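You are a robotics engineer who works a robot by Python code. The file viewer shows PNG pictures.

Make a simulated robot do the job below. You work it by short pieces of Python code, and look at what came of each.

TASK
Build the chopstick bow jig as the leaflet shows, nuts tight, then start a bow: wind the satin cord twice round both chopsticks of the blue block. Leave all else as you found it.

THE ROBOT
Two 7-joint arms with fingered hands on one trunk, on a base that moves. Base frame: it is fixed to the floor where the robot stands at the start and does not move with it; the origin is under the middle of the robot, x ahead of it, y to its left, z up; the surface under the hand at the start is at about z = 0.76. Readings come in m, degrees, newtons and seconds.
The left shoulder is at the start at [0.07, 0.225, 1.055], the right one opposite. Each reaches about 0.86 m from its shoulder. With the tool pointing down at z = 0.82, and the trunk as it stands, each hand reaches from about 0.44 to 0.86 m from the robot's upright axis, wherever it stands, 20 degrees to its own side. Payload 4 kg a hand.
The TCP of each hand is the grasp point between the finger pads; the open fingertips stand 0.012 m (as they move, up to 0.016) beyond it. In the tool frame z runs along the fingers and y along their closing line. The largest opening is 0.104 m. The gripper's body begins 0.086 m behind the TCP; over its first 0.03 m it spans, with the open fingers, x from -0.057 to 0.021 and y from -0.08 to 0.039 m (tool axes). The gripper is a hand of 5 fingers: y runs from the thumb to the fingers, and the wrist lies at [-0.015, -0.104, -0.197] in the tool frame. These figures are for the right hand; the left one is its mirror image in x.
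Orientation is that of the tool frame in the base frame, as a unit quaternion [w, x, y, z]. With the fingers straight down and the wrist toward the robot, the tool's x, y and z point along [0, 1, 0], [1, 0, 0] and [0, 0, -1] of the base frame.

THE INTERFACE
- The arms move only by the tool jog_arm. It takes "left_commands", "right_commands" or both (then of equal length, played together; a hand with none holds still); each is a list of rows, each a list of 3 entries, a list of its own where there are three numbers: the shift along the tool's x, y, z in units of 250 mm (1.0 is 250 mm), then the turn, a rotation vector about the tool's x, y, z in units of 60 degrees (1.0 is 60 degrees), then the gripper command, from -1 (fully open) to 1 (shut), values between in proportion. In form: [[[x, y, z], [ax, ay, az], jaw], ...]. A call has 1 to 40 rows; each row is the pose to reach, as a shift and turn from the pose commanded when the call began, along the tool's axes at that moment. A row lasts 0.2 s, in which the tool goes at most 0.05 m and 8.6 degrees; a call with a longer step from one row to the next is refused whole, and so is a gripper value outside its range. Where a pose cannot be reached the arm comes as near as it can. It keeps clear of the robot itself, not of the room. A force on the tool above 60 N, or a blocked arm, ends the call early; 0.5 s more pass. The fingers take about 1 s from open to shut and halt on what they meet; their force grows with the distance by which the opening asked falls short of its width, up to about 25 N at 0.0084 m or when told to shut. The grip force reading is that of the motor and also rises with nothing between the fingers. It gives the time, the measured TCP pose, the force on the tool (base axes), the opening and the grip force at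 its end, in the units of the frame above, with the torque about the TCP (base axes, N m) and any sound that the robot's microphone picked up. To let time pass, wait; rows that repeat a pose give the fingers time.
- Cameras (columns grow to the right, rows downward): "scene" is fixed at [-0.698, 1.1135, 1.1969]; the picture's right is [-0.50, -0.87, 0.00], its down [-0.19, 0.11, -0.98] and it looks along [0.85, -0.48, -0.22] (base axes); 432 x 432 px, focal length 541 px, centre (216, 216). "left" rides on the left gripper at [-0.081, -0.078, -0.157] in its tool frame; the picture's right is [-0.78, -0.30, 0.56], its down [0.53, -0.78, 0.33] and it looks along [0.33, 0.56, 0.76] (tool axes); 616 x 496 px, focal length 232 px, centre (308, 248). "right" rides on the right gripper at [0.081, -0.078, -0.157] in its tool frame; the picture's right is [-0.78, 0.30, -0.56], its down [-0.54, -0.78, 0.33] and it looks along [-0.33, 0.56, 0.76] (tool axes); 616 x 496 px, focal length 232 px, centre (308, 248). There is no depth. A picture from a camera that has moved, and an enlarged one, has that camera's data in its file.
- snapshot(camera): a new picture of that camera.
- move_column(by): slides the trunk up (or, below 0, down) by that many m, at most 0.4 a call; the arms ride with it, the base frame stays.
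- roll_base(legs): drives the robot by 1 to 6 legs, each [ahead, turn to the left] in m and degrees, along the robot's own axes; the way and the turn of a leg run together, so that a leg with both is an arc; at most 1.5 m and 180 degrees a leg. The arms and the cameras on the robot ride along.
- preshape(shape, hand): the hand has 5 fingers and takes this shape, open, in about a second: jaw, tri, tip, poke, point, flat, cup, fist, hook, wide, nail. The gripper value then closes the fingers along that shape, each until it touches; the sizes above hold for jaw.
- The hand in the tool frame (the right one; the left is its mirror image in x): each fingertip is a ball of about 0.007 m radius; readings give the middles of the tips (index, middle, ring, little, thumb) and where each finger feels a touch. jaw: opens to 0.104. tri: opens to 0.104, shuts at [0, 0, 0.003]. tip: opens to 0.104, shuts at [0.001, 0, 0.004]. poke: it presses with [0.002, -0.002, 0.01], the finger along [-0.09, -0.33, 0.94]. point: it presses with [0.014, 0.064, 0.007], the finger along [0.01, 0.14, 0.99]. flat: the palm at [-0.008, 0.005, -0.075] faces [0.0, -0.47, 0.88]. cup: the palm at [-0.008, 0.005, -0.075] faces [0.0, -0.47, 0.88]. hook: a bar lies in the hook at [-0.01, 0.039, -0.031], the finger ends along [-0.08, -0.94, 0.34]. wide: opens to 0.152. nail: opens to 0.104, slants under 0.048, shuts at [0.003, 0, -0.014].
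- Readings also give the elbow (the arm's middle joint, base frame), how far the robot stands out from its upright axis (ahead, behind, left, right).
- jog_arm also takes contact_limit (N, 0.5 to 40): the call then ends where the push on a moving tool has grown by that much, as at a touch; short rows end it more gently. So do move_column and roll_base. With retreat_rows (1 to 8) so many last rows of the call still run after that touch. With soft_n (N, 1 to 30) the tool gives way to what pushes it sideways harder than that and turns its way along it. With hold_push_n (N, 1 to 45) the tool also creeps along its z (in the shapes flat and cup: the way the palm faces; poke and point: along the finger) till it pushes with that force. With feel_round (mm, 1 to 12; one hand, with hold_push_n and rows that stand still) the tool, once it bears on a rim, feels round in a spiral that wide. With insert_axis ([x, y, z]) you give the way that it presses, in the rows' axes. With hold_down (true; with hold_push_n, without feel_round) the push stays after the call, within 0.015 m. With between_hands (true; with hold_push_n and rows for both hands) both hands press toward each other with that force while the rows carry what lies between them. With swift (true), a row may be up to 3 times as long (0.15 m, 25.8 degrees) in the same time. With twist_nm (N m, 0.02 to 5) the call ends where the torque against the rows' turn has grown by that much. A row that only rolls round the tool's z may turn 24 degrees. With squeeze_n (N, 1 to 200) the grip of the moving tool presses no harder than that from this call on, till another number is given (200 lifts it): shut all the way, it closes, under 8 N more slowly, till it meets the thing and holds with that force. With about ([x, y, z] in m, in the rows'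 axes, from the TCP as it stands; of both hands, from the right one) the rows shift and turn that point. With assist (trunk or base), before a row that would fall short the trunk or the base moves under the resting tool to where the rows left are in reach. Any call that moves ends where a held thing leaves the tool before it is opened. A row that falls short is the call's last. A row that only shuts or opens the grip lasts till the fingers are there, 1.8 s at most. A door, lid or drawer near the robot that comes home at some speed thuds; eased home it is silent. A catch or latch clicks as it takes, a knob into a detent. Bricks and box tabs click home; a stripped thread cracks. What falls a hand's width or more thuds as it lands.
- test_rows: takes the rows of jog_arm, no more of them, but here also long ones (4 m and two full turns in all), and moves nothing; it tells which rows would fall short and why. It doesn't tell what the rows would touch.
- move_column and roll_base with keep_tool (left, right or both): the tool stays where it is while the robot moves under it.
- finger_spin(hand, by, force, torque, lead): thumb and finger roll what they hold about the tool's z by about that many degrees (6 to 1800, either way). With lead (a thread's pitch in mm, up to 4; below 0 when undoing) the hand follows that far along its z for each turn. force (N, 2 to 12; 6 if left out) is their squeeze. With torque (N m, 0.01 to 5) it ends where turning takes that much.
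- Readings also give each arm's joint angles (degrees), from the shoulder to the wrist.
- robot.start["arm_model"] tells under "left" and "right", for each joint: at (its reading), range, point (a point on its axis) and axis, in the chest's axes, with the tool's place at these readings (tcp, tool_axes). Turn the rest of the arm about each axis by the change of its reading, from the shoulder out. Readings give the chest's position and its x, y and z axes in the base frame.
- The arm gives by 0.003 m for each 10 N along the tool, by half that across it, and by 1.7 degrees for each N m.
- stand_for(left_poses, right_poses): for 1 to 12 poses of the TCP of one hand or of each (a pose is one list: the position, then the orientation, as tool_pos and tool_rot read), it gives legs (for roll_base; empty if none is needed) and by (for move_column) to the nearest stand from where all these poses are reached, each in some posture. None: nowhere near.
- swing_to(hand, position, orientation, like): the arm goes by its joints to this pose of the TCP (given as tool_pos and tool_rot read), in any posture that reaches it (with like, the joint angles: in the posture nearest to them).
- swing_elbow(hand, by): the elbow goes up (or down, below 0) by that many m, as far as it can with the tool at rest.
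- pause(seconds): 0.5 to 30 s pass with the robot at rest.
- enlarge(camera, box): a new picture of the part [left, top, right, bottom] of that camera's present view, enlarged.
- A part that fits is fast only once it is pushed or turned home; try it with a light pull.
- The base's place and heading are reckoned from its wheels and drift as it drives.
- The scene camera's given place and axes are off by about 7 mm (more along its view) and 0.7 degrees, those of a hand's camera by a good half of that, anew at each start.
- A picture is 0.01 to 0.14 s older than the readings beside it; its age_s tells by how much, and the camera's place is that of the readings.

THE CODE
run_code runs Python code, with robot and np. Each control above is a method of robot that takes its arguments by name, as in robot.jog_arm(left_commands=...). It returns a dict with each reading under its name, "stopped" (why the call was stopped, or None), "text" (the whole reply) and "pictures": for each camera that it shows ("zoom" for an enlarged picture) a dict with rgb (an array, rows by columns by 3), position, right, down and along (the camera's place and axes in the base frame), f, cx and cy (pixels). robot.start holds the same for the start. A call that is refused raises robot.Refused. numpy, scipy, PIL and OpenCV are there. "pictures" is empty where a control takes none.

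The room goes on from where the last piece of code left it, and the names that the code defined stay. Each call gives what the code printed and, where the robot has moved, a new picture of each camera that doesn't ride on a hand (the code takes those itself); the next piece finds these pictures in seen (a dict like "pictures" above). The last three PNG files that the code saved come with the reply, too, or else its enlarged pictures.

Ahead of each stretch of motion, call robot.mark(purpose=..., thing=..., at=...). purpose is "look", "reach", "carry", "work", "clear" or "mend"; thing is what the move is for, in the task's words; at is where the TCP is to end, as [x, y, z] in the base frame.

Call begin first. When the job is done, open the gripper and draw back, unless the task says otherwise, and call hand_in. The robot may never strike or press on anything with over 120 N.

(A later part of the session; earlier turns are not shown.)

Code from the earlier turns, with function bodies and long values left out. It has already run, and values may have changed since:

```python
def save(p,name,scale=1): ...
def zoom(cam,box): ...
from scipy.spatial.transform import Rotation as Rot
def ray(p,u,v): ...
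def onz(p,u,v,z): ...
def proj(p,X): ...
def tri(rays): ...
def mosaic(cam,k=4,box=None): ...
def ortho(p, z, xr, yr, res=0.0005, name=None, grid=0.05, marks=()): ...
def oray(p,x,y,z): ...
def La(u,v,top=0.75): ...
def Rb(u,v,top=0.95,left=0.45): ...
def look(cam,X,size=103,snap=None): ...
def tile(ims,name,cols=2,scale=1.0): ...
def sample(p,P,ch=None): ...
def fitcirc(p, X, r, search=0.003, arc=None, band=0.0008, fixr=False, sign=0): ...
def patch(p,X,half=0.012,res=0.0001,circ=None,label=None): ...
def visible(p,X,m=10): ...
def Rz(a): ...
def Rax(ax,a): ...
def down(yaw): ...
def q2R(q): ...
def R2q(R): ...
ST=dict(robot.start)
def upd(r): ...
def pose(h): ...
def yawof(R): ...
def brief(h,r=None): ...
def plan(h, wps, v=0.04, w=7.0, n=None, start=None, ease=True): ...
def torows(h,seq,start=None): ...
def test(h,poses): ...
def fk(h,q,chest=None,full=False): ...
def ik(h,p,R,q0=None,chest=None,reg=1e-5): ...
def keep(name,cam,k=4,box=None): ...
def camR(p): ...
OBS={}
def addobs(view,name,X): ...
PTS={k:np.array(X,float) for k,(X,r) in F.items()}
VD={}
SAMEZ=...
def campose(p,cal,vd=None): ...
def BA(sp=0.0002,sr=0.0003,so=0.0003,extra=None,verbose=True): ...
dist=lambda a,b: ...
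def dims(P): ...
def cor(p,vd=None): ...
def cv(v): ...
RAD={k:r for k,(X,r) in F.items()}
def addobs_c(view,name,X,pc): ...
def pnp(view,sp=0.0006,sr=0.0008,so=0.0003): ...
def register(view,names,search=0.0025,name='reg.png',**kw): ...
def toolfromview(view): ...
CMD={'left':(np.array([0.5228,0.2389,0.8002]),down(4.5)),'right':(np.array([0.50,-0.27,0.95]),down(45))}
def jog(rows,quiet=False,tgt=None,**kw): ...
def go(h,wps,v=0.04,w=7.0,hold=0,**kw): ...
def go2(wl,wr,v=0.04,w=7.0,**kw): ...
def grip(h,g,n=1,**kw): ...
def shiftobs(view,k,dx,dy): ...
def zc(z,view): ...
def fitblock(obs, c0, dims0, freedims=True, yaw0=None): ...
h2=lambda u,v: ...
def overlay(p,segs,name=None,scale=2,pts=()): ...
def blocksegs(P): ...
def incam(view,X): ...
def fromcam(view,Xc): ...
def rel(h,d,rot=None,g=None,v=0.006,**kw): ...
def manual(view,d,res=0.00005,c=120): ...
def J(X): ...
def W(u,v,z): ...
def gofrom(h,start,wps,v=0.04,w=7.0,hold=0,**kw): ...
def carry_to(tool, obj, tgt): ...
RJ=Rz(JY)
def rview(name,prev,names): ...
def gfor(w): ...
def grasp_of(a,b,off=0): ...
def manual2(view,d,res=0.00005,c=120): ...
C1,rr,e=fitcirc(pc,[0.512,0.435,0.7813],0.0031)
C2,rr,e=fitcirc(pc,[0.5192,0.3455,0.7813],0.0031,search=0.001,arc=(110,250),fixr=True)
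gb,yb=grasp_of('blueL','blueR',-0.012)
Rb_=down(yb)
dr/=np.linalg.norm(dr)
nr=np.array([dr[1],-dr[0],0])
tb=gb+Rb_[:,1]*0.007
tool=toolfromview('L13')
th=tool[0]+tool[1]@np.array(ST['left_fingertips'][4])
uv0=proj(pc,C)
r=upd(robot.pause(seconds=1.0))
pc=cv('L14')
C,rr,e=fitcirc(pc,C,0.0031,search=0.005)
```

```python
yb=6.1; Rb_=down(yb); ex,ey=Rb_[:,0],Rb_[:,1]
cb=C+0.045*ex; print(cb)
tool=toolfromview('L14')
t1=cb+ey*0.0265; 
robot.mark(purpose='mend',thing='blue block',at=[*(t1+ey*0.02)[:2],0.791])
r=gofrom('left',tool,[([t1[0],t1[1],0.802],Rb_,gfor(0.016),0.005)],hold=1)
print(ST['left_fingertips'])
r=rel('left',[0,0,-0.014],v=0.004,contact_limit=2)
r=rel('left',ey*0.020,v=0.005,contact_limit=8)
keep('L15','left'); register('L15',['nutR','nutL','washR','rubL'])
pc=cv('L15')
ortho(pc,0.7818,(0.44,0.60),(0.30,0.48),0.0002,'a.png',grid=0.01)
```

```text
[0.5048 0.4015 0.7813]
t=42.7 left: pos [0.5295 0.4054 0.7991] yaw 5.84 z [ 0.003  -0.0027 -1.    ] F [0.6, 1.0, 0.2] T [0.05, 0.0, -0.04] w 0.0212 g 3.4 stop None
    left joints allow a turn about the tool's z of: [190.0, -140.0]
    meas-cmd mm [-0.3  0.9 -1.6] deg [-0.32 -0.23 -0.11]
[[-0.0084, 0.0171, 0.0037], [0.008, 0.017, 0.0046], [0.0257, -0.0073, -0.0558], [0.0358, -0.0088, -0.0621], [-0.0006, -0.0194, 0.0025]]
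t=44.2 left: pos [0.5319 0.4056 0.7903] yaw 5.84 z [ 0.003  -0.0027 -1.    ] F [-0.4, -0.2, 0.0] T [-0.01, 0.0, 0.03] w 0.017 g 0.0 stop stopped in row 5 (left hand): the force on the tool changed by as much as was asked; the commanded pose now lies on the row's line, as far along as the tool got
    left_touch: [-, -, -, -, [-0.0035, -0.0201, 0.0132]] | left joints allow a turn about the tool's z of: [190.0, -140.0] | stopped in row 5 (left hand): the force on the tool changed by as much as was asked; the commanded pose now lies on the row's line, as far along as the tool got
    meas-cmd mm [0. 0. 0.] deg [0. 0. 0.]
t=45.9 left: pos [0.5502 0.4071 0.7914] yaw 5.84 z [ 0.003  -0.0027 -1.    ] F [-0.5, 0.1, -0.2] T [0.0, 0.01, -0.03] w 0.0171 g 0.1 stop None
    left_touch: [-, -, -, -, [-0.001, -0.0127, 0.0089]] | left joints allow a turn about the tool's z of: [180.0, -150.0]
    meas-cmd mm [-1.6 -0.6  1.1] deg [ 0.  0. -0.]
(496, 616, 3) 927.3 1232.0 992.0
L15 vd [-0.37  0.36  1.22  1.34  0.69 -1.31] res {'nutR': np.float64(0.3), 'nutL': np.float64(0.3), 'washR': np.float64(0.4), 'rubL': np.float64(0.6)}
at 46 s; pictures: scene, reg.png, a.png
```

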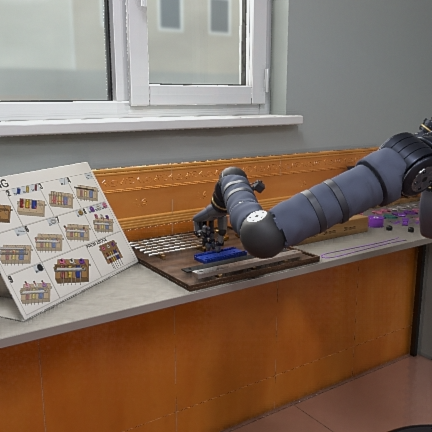

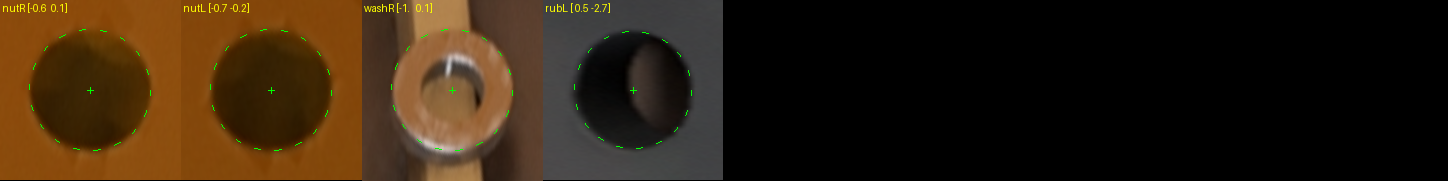

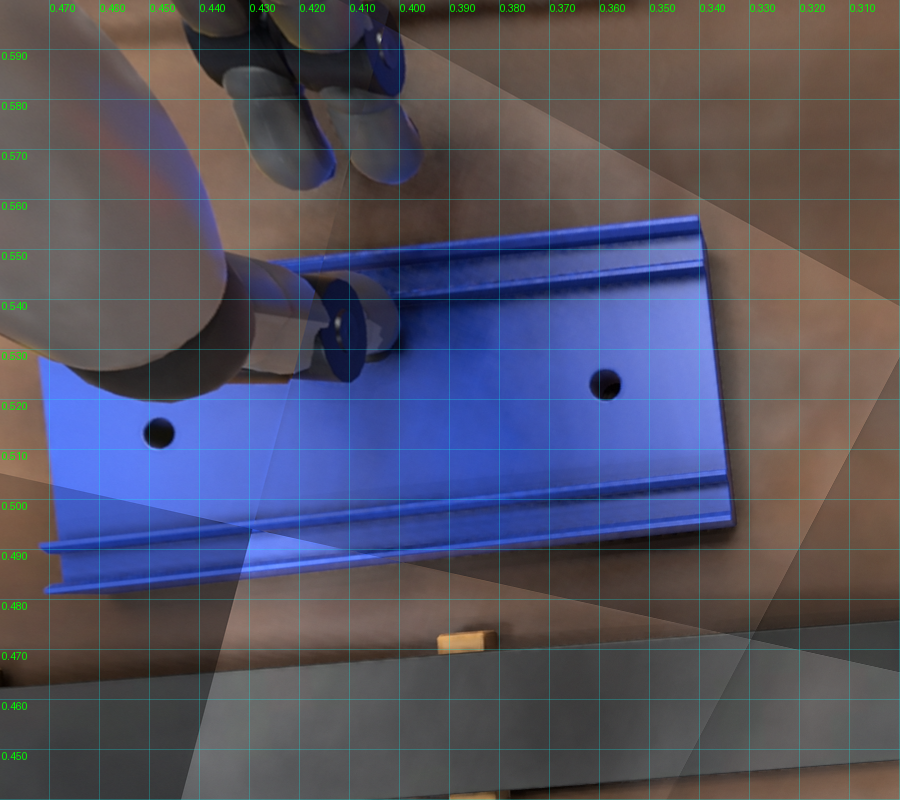

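```python
for k,X in(('blueR',[0.523,0.359,0.7813]),('blueL',[0.5133,0.448,0.7813])):
    PTS[k],rr,e=fitcirc(pc,X,0.0031); print(PTS[k],rr)
gb,yb=grasp_of('blueL','blueR',-0.002); print(gb,yb); Rb_=down(yb); ex,ey=Rb_[:,0],Rb_[:,1]
tool=toolfromview('L15'); tb=gb+ey*0.005
robot.mark(purpose='reach',thing='blue block',at=[tb[0],tb[1],0.783])
r=gofrom('left',tool,[(tool[0]+[-0.003,0,0.011],None,None,0.012),(tool[0]+[-0.015,0,0.014],Rb_,gfor(0.045),0.006),([tb[0],tb[1],0.801],Rb_,gfor(0.0685),0.006)],hold=1)
keep('L16','left'); register('L16',['nutR','nutL','washR','rubL'])
pc=cv('L16'); C,rr,e=fitcirc(pc,PTS['blueR'],0.0031); print(C-PTS['blueR'],rr,e)
tool=toolfromview('L16'); print(tool[0],tb,ST['left_fingertips']); th=tool[0]+tool[1]@np.array(ST['left_fingertips'][4]); print('thumb to block side',(gb-th)@ey-0.0297,'to strip',(th-PTS['rubR'])@nr-0.014)
ortho(pc,0.7818,(0.44,0.60),(0.30,0.48),0.0002,'a.png',grid=0.01,marks=[th,C])
```

```text
[0.5233 0.3592 0.7813] 0.0031364749255976027
[0.5135 0.4487 0.7813] 0.0030730174894538277
[0.5182 0.4059 0.7813] 6.203877924516251
t=47.8 left: pos [0.5217 0.4073 0.7991] yaw 6.49 z [-0.003   0.0027 -1.    ] F [-0.4, -0.4, 0.1] T [0.0, -0.02, 0.02] w 0.0689 g 0.0 stop None
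    left joints allow a turn about the tool's z of: [190.0, -140.0]
    meas-cmd mm [-2.5 -0.5  0.7] deg [0.26 0.26 0.27]
(496, 616, 3) 927.3 1232.0 992.0
L16 vd [ 0.73 -0.01  0.44 -0.03 -0.31  0.11] res {'nutR': np.float64(0.6), 'nutL': np.float64(0.3), 'washR': np.float64(0.2), 'rubL': np.float64(0.0)}
[0.0006 0.0001 0.    ] 0.0031501230715209345 6.940600629558393e-06
[0.5235 0.4065 0.8011] [0.5232 0.4064 0.7813] [[-0.0097, 0.042, 0.0038], [0.0074, 0.0417, 0.0036], [0.0257, -0.0073, -0.0558], [0.0358, -0.0088, -0.0621], [-0.0003, -0.0428, 0.003]]
thumb to block side 0.007773437703309582 to strip 0.012408673717123531
at 48 s; pictures: scene, reg.png, a.png
```

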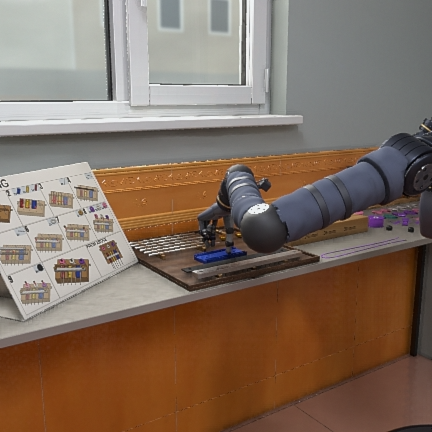

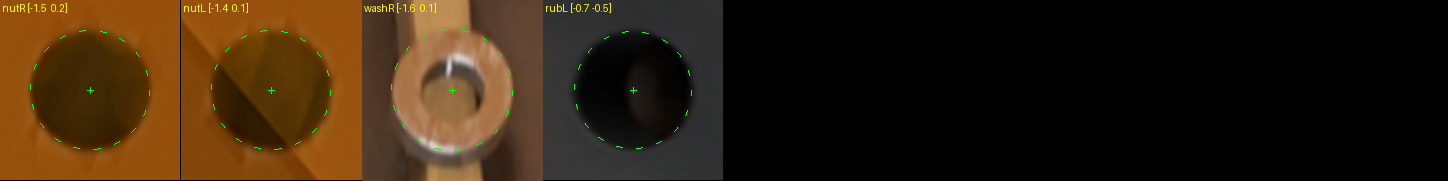

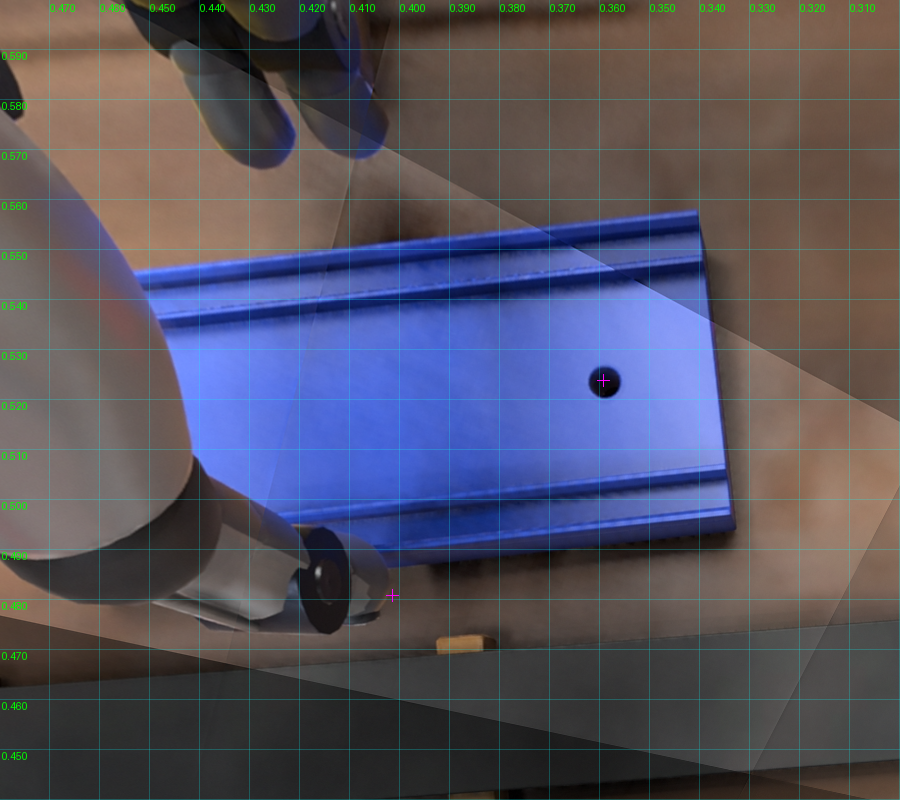

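```python
r=rel('left',[0,0,-0.0185],v=0.005,contact_limit=4)
r=grip('left',1.0,squeeze_n=20)
keep('L17','left'); register('L17',['nutR','nutL','washR','rubL'])
pc=cv('L17'); C,rr,e=fitcirc(pc,PTS['blueR']+ey*0.003,0.0031,search=0.004); print(C-PTS['blueR'],rr,e)
tool=toolfromview('L17'); print(tool[0])
ortho(pc,0.7818,(0.44,0.60),(0.30,0.48),0.0002,'a.png',grid=0.01,marks=[C])
```

```text
t=49.1 left: pos [0.5223 0.4058 0.7803] yaw 6.32 z [-0.003   0.0027 -1.    ] F [0.0, -0.2, 0.1] T [0.01, 0.0, -0.03] w 0.0691 g 0.0 stop None
    left joints allow a turn about the tool's z of: [190.0, -140.0]
    meas-cmd mm [-1.9 -2.   0.4] deg [0.26 0.26 0.11]
t=50.2 left: pos [0.5223 0.4059 0.7803] yaw 6.49 z [-0.0043  0.0012 -1.    ] F [-0.3, -1.0, -0.2] T [-0.03, -0.03, -0.03] w 0.0551 g 20.1 stop None
    left_mean force: [-0.06, -0.19, -0.18] | left_touch: [[-0.0076, 0.0297, 0.0041], [0.0085, 0.0295, 0.0043], -, -, [-0.0003, -0.0298, 0.0027]] | right_mean force: [-0.13, -0.07, 0.04] | left joints allow a turn about the tool's z of: [190.0, -140.0]
    meas-cmd mm [-1.9 -1.9  0.4] deg [0.17 0.34 0.27]
(496, 616, 3) 927.3 1232.0 992.0
L17 vd [-1.21  0.29  0.6   1.28  1.22 -0.5 ] res {'nutR': np.float64(0.5), 'nutL': np.float64(0.5), 'washR': np.float64(0.5), 'rubL': np.float64(0.5)}
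[0.0043 0.0003 0.    ] 0.0031623182831144406 3.447803366167197e-05
[0.5235 0.407  0.7824]
at 50 s; pictures: scene, reg.png, a.png
```

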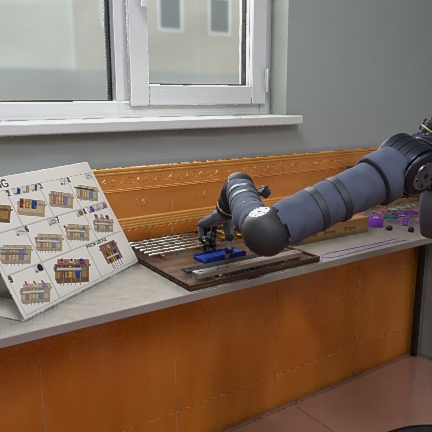

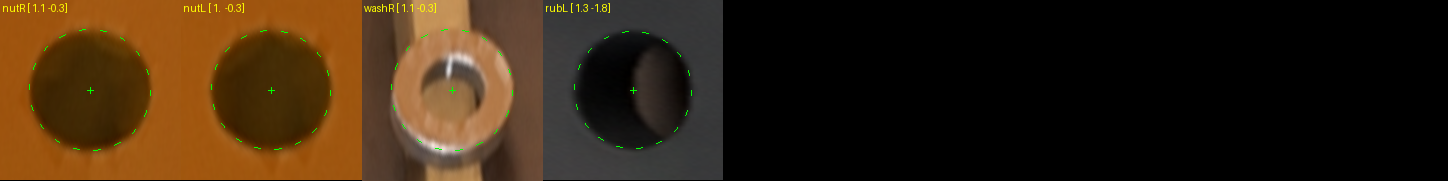

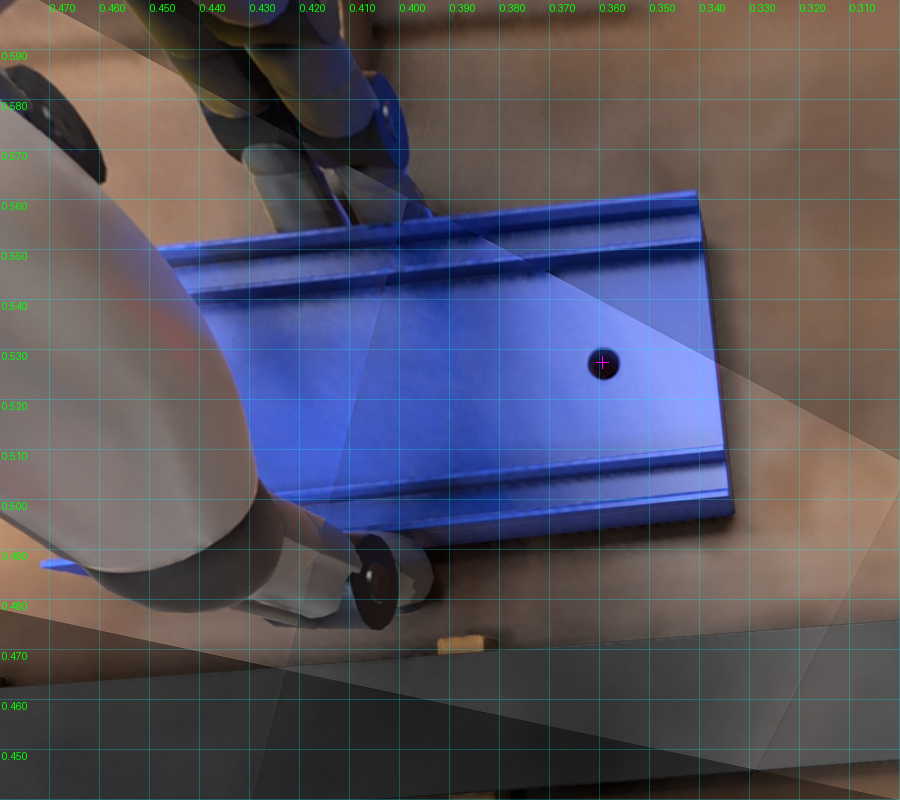

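```python
obj=(C+0.045*down(6.3)[:,0],Rz(6.3+90))
b=carry_to(tool,obj,(W(-0.0132,-0.0785,0.8380),RJ)); print(b[0],yawof(b[1]))
robot.mark(purpose='carry',thing='blue block',at=(b[0]+[0.006,0,-0.015]).tolist())
p0=tool[0]
r=gofrom('left',tool,[(p0+[0,0,0.025],None,None,0.015),([0.53,0.32,0.888],down(-15)),([0.56,0.07,0.90],down(-68)),(b[0]+[-0.004,0.008,0.045],b[1]),(b[0],b[1],None,0.015)],hold=1)
rview('R18','R8',['studR','spV','spP','rHn'])
ZR=look('right',[0.6,-0.075,0.83],130); save(ZR,'a.png',2)
keep('L18','left')
ZL=zoom('left',[220,210,420,371]); save(ZL,'b.png',2)
PTS['yHn']=PTS['pYn']+[0,0,0.0022]; PTS['yHf']=PTS['pYf']+[0,0,0.0022]; RAD['yHn']=RAD['yHf']=0.0031
pc=cv('L18'); tile([patch(pc,PTS[k],0.006,0.00005,label=k) for k in('yHn','yHf','rHn','rHf','studR')],'c.png',6)
```

```text
[ 0.6142 -0.0855  0.8391] -85.54154276521555
t=55.1 left: pos [ 0.6136 -0.0849  0.8357] yaw -85.41 z [ 0.0061 -0.0018 -1.    ] F [0.1, -0.9, -0.6] T [0.01, 0.0, 0.0] w 0.0517 g 20.1 stop None
    left_touch: [[-0.0093, 0.0302, 0.0039], [0.0087, 0.0298, 0.0045], -, -, [0.0014, -0.0296, 0.003]] | left joints allow a turn about the tool's z of: [20.0, -130.0]
    meas-cmd mm [-0.2 -0.3 -3.4] deg [-0.03  0.07  0.22]
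(496, 616, 3) 927.3 1232.0 992.0
R18 vd [-0.46 -0.45  0.95 -0.02 -0.06 -0.47] res {'studR': np.float64(0.5), 'spV': np.float64(0.3), 'spP': np.float64(0.7), 'rHn': np.float64(0.3)}
(496, 616, 3) 927.3 1232.0 992.0
at 55 s; pictures: scene, a.png, b.png, c.png
```

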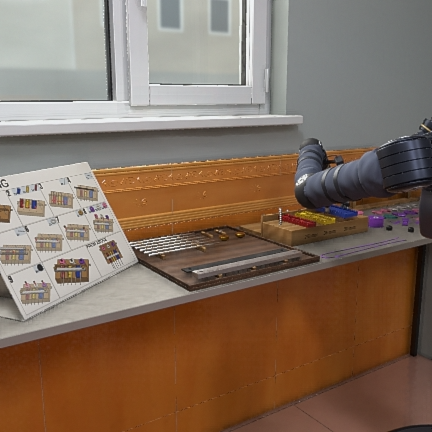

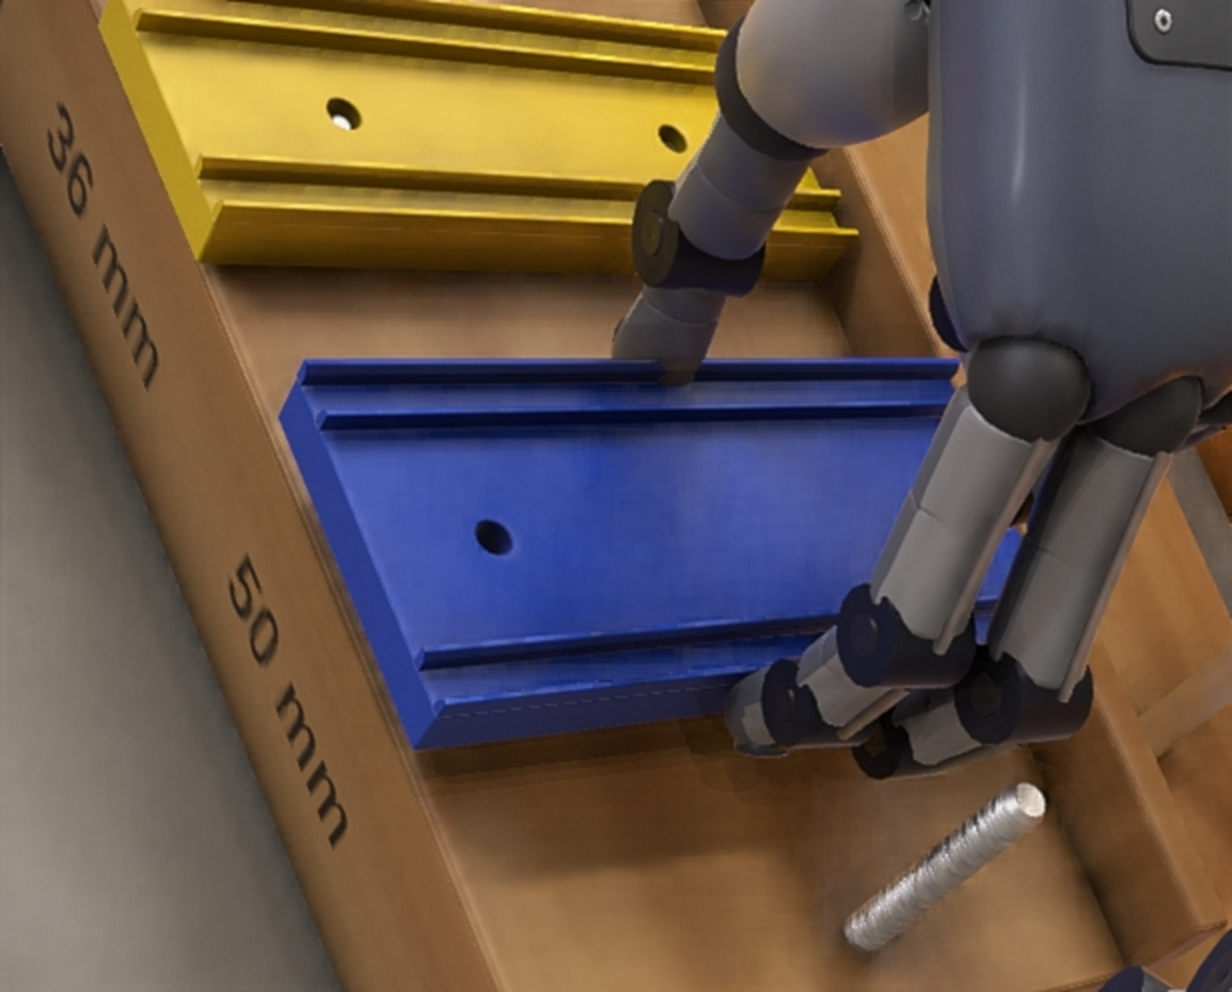

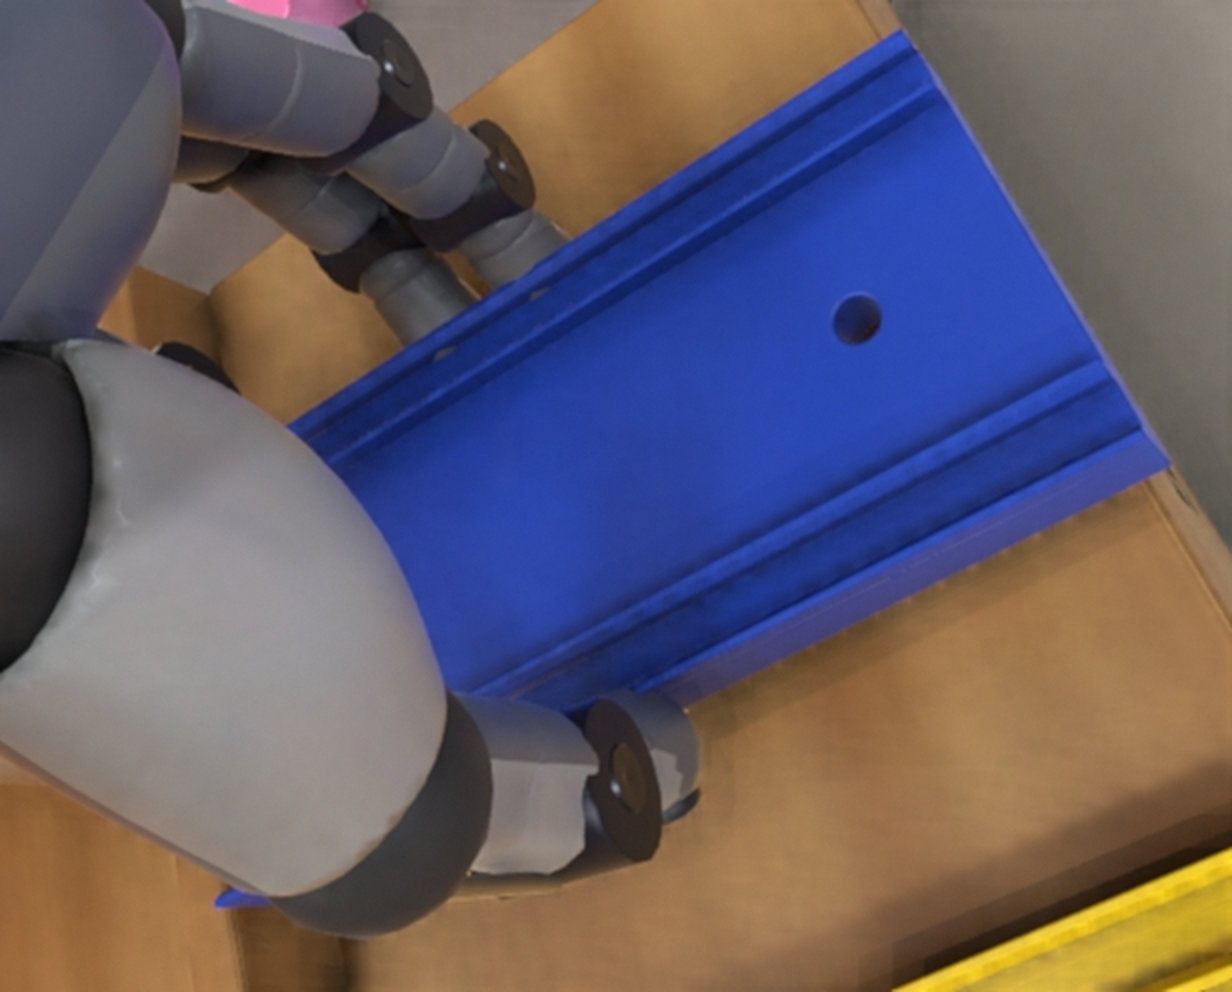

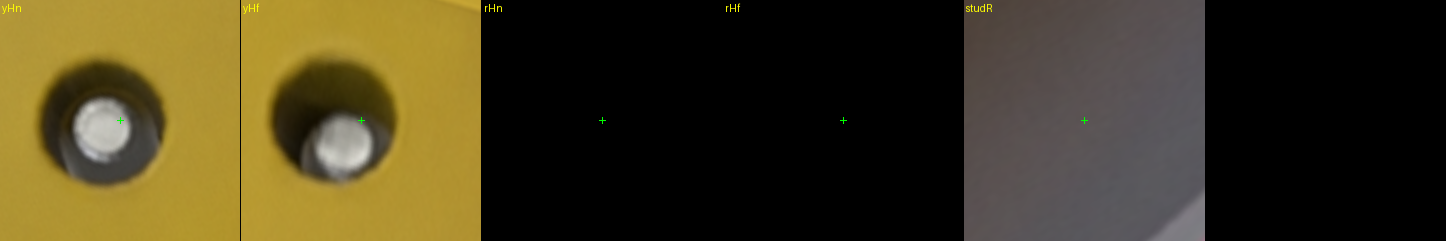

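```python
for k in('spV','spP'):
    C,rr,e=fitcirc(pc,PTS[k],0.0083,search=0.004,sign=-1); print(k,C-PTS[k],rr,e); addobs_c('L18',k,C,pc)
manual2('L18',{'pYn':(103,129,'yHn'),'pYf':(103,143,'yHf')})
zl,zr=zc(ZL,'L18'),zc(ZR,'R18')
obs=[(zl,h2(1172,466),(-1,1,'b')),(zl,h2(857,319),(-0.045,0,'h')),(zl,h2(214,907),(1,1,'r')),(zl,h2(903,29),(-1,-1,'r')),
(zr,h2(415,750),(-1,-1,'b')),(zr,h2(278,415),(-1,1,'b')),(zr,h2(958,358),(1,1,'r')),(zr,h2(303,359),(-1,1,'r')),(zr,h2(494,538),(-0.045,0,'h'))]
x,P=fitblock(obs,[0.615,-0.085,0.835],np.array([0.0673,0.0298,0.0101,0.0041]))
for s in[(1,1,'b'),(1,-1,'b'),(-0.045,0,'h'),(0.045,0,'h')]: print(s,J(P(s)))
print(J(PTS['pBn']),J(PTS['pBf']),J(toolfromview('L18')[0]))
```

```text
spV [-0.0001  0.001   0.    ] 0.008607414472009368 9.78560988095286e-05
spP [-0.0006  0.0039  0.    ] 0.008424179236000352 0.00029411204216927964
L18 vd [-0.3  -0.61 -0.39 -2.45 -1.24 -0.21] res {'spV': np.float64(3.6), 'spP': np.float64(14.5), 'pYn': np.float64(0.6), 'pYf': np.float64(1.2)}
centre [ 0.6123 -0.0847  0.8366] rot(deg, about u,v,z) [-0.72 -1.6  -0.8 ] dims [0.0673 0.03   0.0097 0.0038] res [0.6 0.2 0.2 1.  0.6 0.6 1.1 1.3 0.7]
(1, 1, 'b') [ 0.0556 -0.0499  0.8284]
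(1, -1, 'b') [ 0.0547 -0.1098  0.8292]
(-0.045, 0, 'h') [-0.0574 -0.0782  0.8353]
(0.045, 0, 'h') [ 0.0326 -0.0794  0.8378]
[-0.0525 -0.0782  0.8207] [ 0.0375 -0.0785  0.8207] [-0.01   -0.0791  0.8371]
at 55 s; pictures: none, as the robot has not moved
```

```python
del OBS[('L18','spP')]; pnp('L18'); zl=zc(ZL,'L18')
obs=[(zl if i<4 else zr,o[1],o[2]) for i,o in enumerate(obs)]
x,P=fitblock(obs,[0.615,-0.085,0.835],np.array([0.0673,0.0298,0.0101,0.0041]))
for s in[(-0.045,0,'h'),(0.045,0,'h')]: print(s,J(P(s)))
tool=toolfromview('L18'); obj=(x[:3],RJ@Rot.from_rotvec(x[3:6]).as_matrix())
a=carry_to(tool,obj,(W(-0.0076,-0.0783,0.8340),RJ))
b=(a[0]+np.array([0,0,-0.015]),a[1])
r=gofrom('left',tool,[(*a,None,0.002),(*b,None,0.003)],w=1.0,contact_limit=4)
print(J(pose('left')[0]))
ZR=look('right',[0.6,-0.075,0.83],130); save(ZR,'a.png',1.5)
ZL=zoom('left',[220,210,420,371]); save(ZL,'b.png',1.5)
```

```text
L18 vd [-0.04 -0.88 -0.35 -1.05  0.1   0.33] res {'spV': np.float64(0.8), 'pYn': np.float64(0.7), 'pYf': np.float64(1.0)}
centre [ 0.6123 -0.0847  0.8365] rot(deg, about u,v,z) [-0.68 -1.54 -0.77] dims [0.0673 0.0299 0.0097 0.0038] res [0.7 0.4 0.1 0.8 0.5 0.5 0.9 1.4 0.6]
(-0.045, 0, 'h') [-0.0574 -0.0782  0.8353]
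(0.045, 0, 'h') [ 0.0326 -0.0794  0.8377]
t=57.6 left: pos [ 0.619  -0.0853  0.823 ] yaw -84.96 z [-0.0165  0.0113 -0.9998] F [0.3, -0.2, 0.8] T [-0.07, -0.06, -0.03] w 0.0506 g 20.2 stop stopped in row 9 (left hand): the force on the tool changed by as much as was asked; the commanded pose now lies on the row's line, as far along as the tool got
    left_touch: [[-0.0085, 0.0294, 0.0039], [0.0098, 0.0302, 0.0051], -, -, [0.0006, -0.0304, 0.003]] | left joints allow a turn about the tool's z of: [20.0, -130.0] | stopped in row 9 (left hand): the force on the tool changed by as much as was asked; the commanded pose now lies on the row's line, as far along as the tool got
    meas-cmd mm [0. 0. 0.] deg [0. 0. 0.]
[-0.0058 -0.0799  0.823 ]
at 58 s; pictures: scene, a.png, b.png
```

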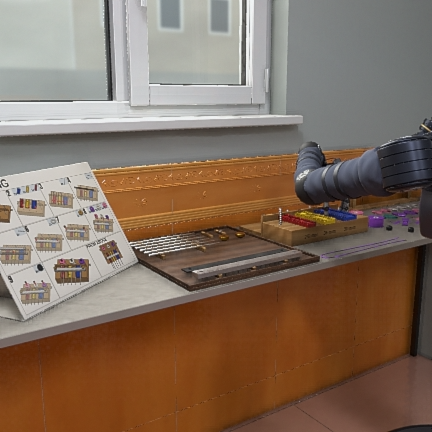

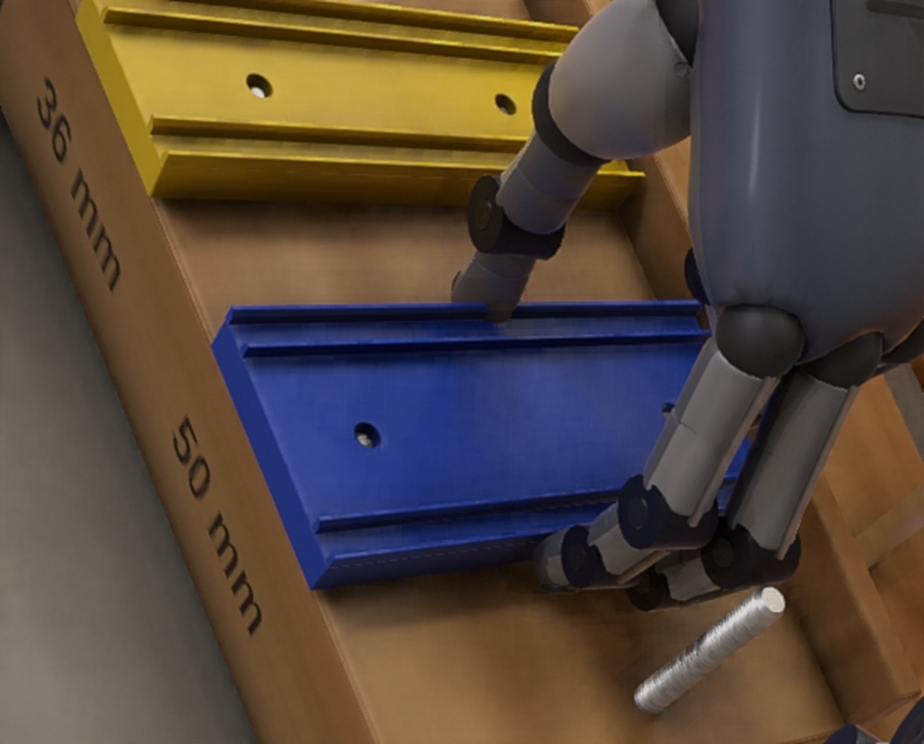

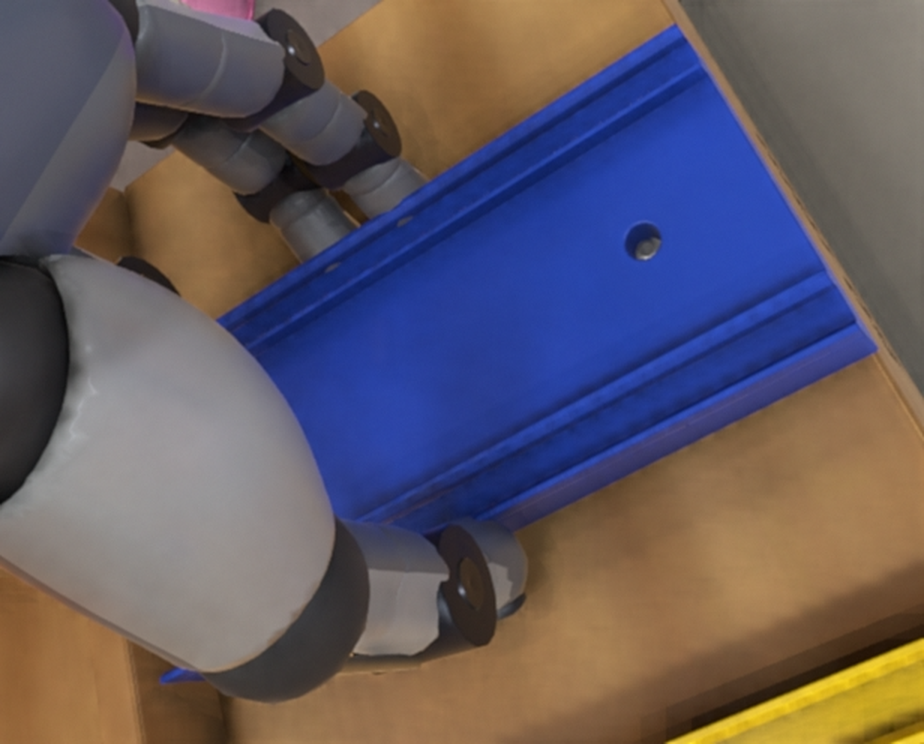

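```python
def px(view,u,v): return ray(cv(view),2*u,2*v)
for nm,ob in {'star':[('L0',648,180),('L1',445,270),('L2',371,180),('L12',463,112)],'star2':[('L0',488,342),('L1',292,436),('L9',328,257),('L12',248,364)],
 'seam top':[('L0',468,170),('L1',204,277),('L2',64,169),('L12',94,73)]}.items():
    X,e=tri([px(*o) for o in ob]); print(nm,X,J(X),np.round(e,4))
ims=[ortho(cv(v),0.786,(0.58,0.80),(0.33,0.62),0.0004,grid=0.02) for v in('L0','L9')]; tile(ims,'a.png',2)
save(zoom('scene',[92,245,128,281]),'b.png',2.5)
save(look('scene',[0.79,0.42,0.82],70),'c.png',2.2)
```

```text
star [0.8216 0.298  0.8866] [0.226  0.2865 0.8866] [0.0009 0.001  0.0005 0.0018]
star2 [0.8003 0.5133 0.8887] [0.2214 0.5027 0.8887] [0.0024 0.0006 0.0014 0.0015]
seam top [0.8134 0.4109 0.9961] [0.2266 0.3997 0.9961] [0.0032 0.0014 0.0017 0.0008]
at 58 s; pictures: a.png, b.png, c.png
```

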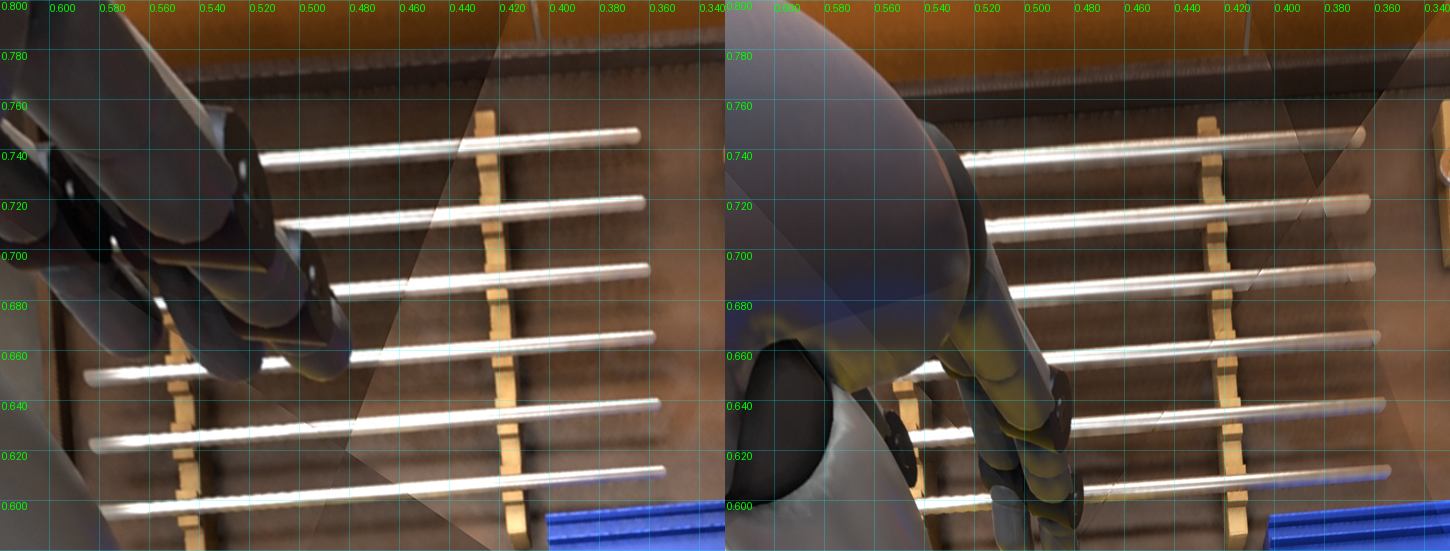

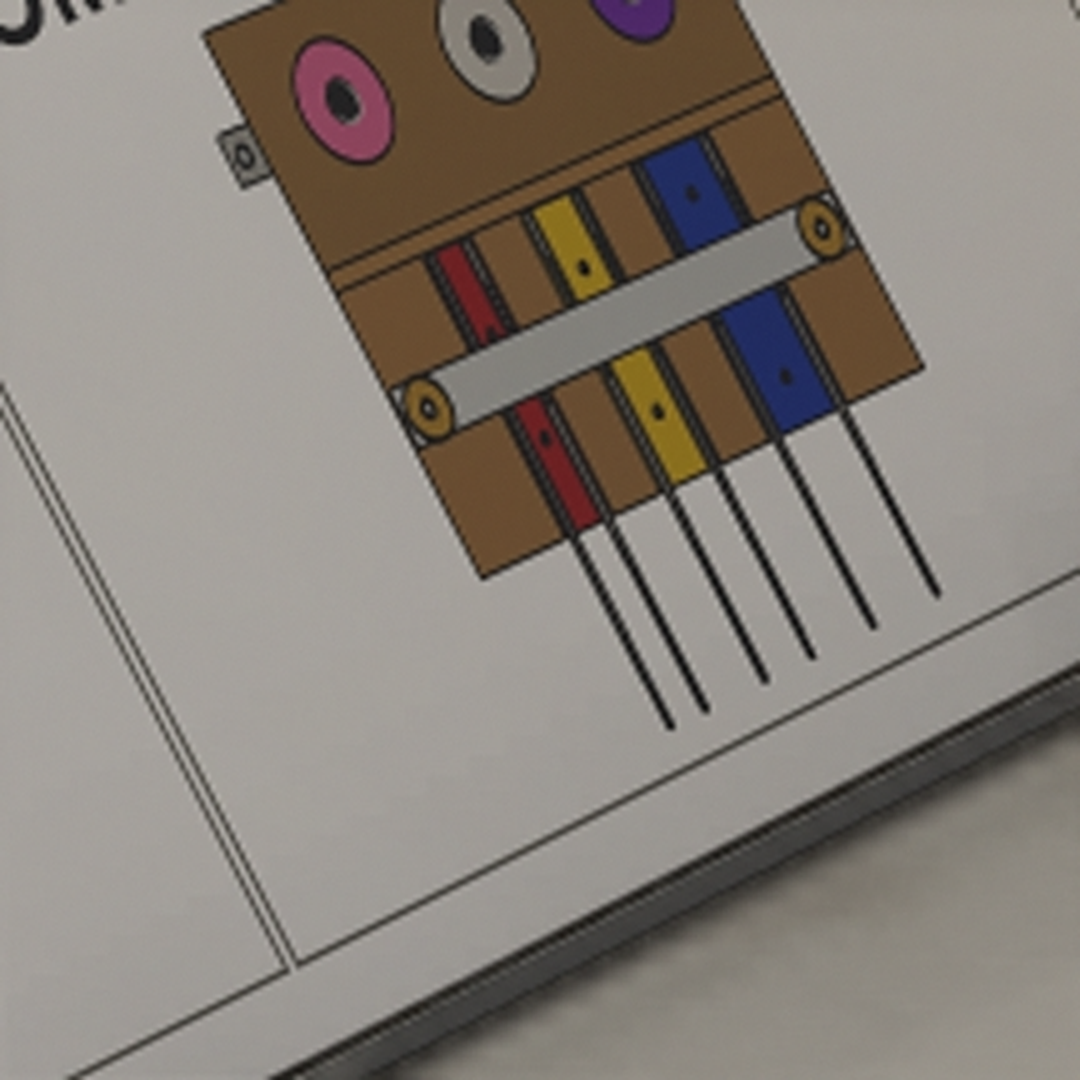

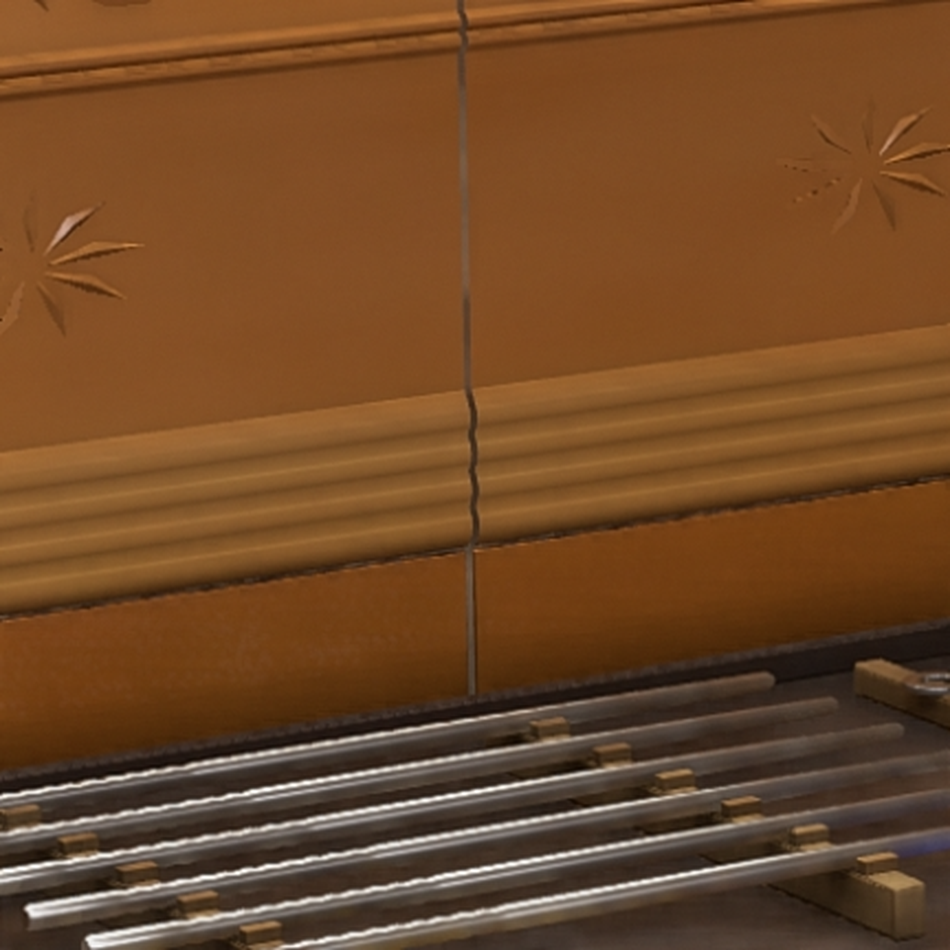

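```python
def register(view,names,search=0.003,name='reg.png',**kw):
    pc=cv(view); ims=[]
    for k in names:
        if not visible(pc,PTS[k],25): continue
        C,rr,e=fitcirc(pc,PTS[k],RAD[k],search=search,band=0.0004,sign=-1 if k.startswith('sp') else 0)
        ok=abs(rr/RAD[k]-1)<0.08 and e<(0.00016 if RAD[k]>0.006 else 0.00009)
        if ok: addobs_c(view,k,C,pc)
        else: OBS.pop((view,k),None)
        ims.append(patch(pc,C,max(0.006,RAD[k]*1.5),max(0.006,RAD[k]*1.5)/90,circ=rr,label=f'{k} {np.round((C-PTS[k])[:2]*1000,1)} {"" if ok else "NO"}'))
    if name and ims: tile(ims,name,8)
    pnp(view,**kw)
    # drop outliers
    for it in range(2):
        pc=cv(view); ks=[k for v,k in OBS if v==view]
        er=[np.linalg.norm((lambda d:d[:2]/d[2])(camR(pc).T@(PTS[k]-pc['position']))-OBS[(view,k)])/0.0003/np.linalg.norm(np.r_[OBS[(view,k)],1]) for k in ks]
        if ks and max(er)>5: del OBS[(view,ks[int(np.argmax(er))])]; pnp(view,**kw)
_m=mosaic
def mosaic(cam,k=4,box=None):
    import io,contextlib
    with contextlib.redirect_stdout(io.StringIO()): return _m(cam,k,box)
THIN=[np.array([0.6116+0.02686*i,0.354+0.002*i,0.786]) for i in range(6)]
SY=4.2; Rs=down(SY); sx,sy=Rs[:,0],Rs[:,1]
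def stickgrasp(i): return THIN[i]+sx*0.038+np.array([0,0,0.0033])
p0,R0_=CMD['left']
robot.mark(purpose='clear',thing='blue block',at=(p0+[0,0,0.06]).tolist())
r=grip('left',gfor(0.069))
gs=stickgrasp(5)
robot.mark(purpose='reach',thing='chopstick',at=gs.tolist())
r=go('left',[(p0+[-0.002,0.001,0.03],None,None,0.02),(p0+[-0.008,0.04,0.078],down(-76)),([0.68,0.27,0.89],down(-15),gfor(0.014)),([gs[0],gs[1],0.84],Rs),([gs[0],gs[1],0.807],None,None,0.02)],hold=1)
keep('L19','left'); register('L19',['nutR','nutL','washR','washL'])
tool=toolfromview('L19'); print(tool[0],gs,ST['left_fingertips'])
ortho(cv('L19'),0.786,(0.66,0.80),(0.32,0.50),0.0002,'a.png',grid=0.01,marks=[THIN[5],gs,THIN[4]])
save(look('right',[0.6,0.0,0.82],230),'b.png',2)
```

```text
t=59.1 left: pos [ 0.619  -0.0826  0.8247] yaw -84.74 z [-0.0206  0.0131 -0.9997] F [0.5, 3.8, 1.2] T [-0.18, 0.01, 0.06] w 0.0723 g 0.0 stop None
    left_mean force: [-0.34, 1.68, 1.69] | left_touch: [-, [0.0041, 0.0668, -0.0383], -, -, -] | right_mean force: [-0.09, 0.15, -0.26] | left joints allow a turn about the tool's z of: [20.0, -130.0]
    meas-cmd mm [0.  2.7 1.7] deg [0.11 0.23 0.23]
t=63.7 left: pos [0.74   0.404  0.8077] yaw 4.30 z [-0.0072  0.004  -1.    ] F [-0.2, -0.1, 0.3] T [0.04, 0.02, -0.04] w 0.0151 g 0.2 stop None
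    left joints allow a turn about the tool's z of: [30.0, -70.0]
    meas-cmd mm [-3.1  2.1  0.7] deg [0.23 0.41 0.1 ]
L19 vd [ 0.03 -0.05  0.58  0.03 -0.08  0.18] res {'nutL': np.float64(0.3), 'washR': np.float64(0.2), 'washL': np.float64(0.3)}
[0.7406 0.4033 0.8096] [0.7431 0.4019 0.7893] [[-0.009, 0.0148, 0.0044], [0.0098, 0.015, 0.0044], [0.0248, -0.0067, -0.0553], [0.0367, -0.0082, -0.0627], [0.0001, -0.0157, 0.0036]]
at 64 s; pictures: scene, reg.png, a.png, b.png
```

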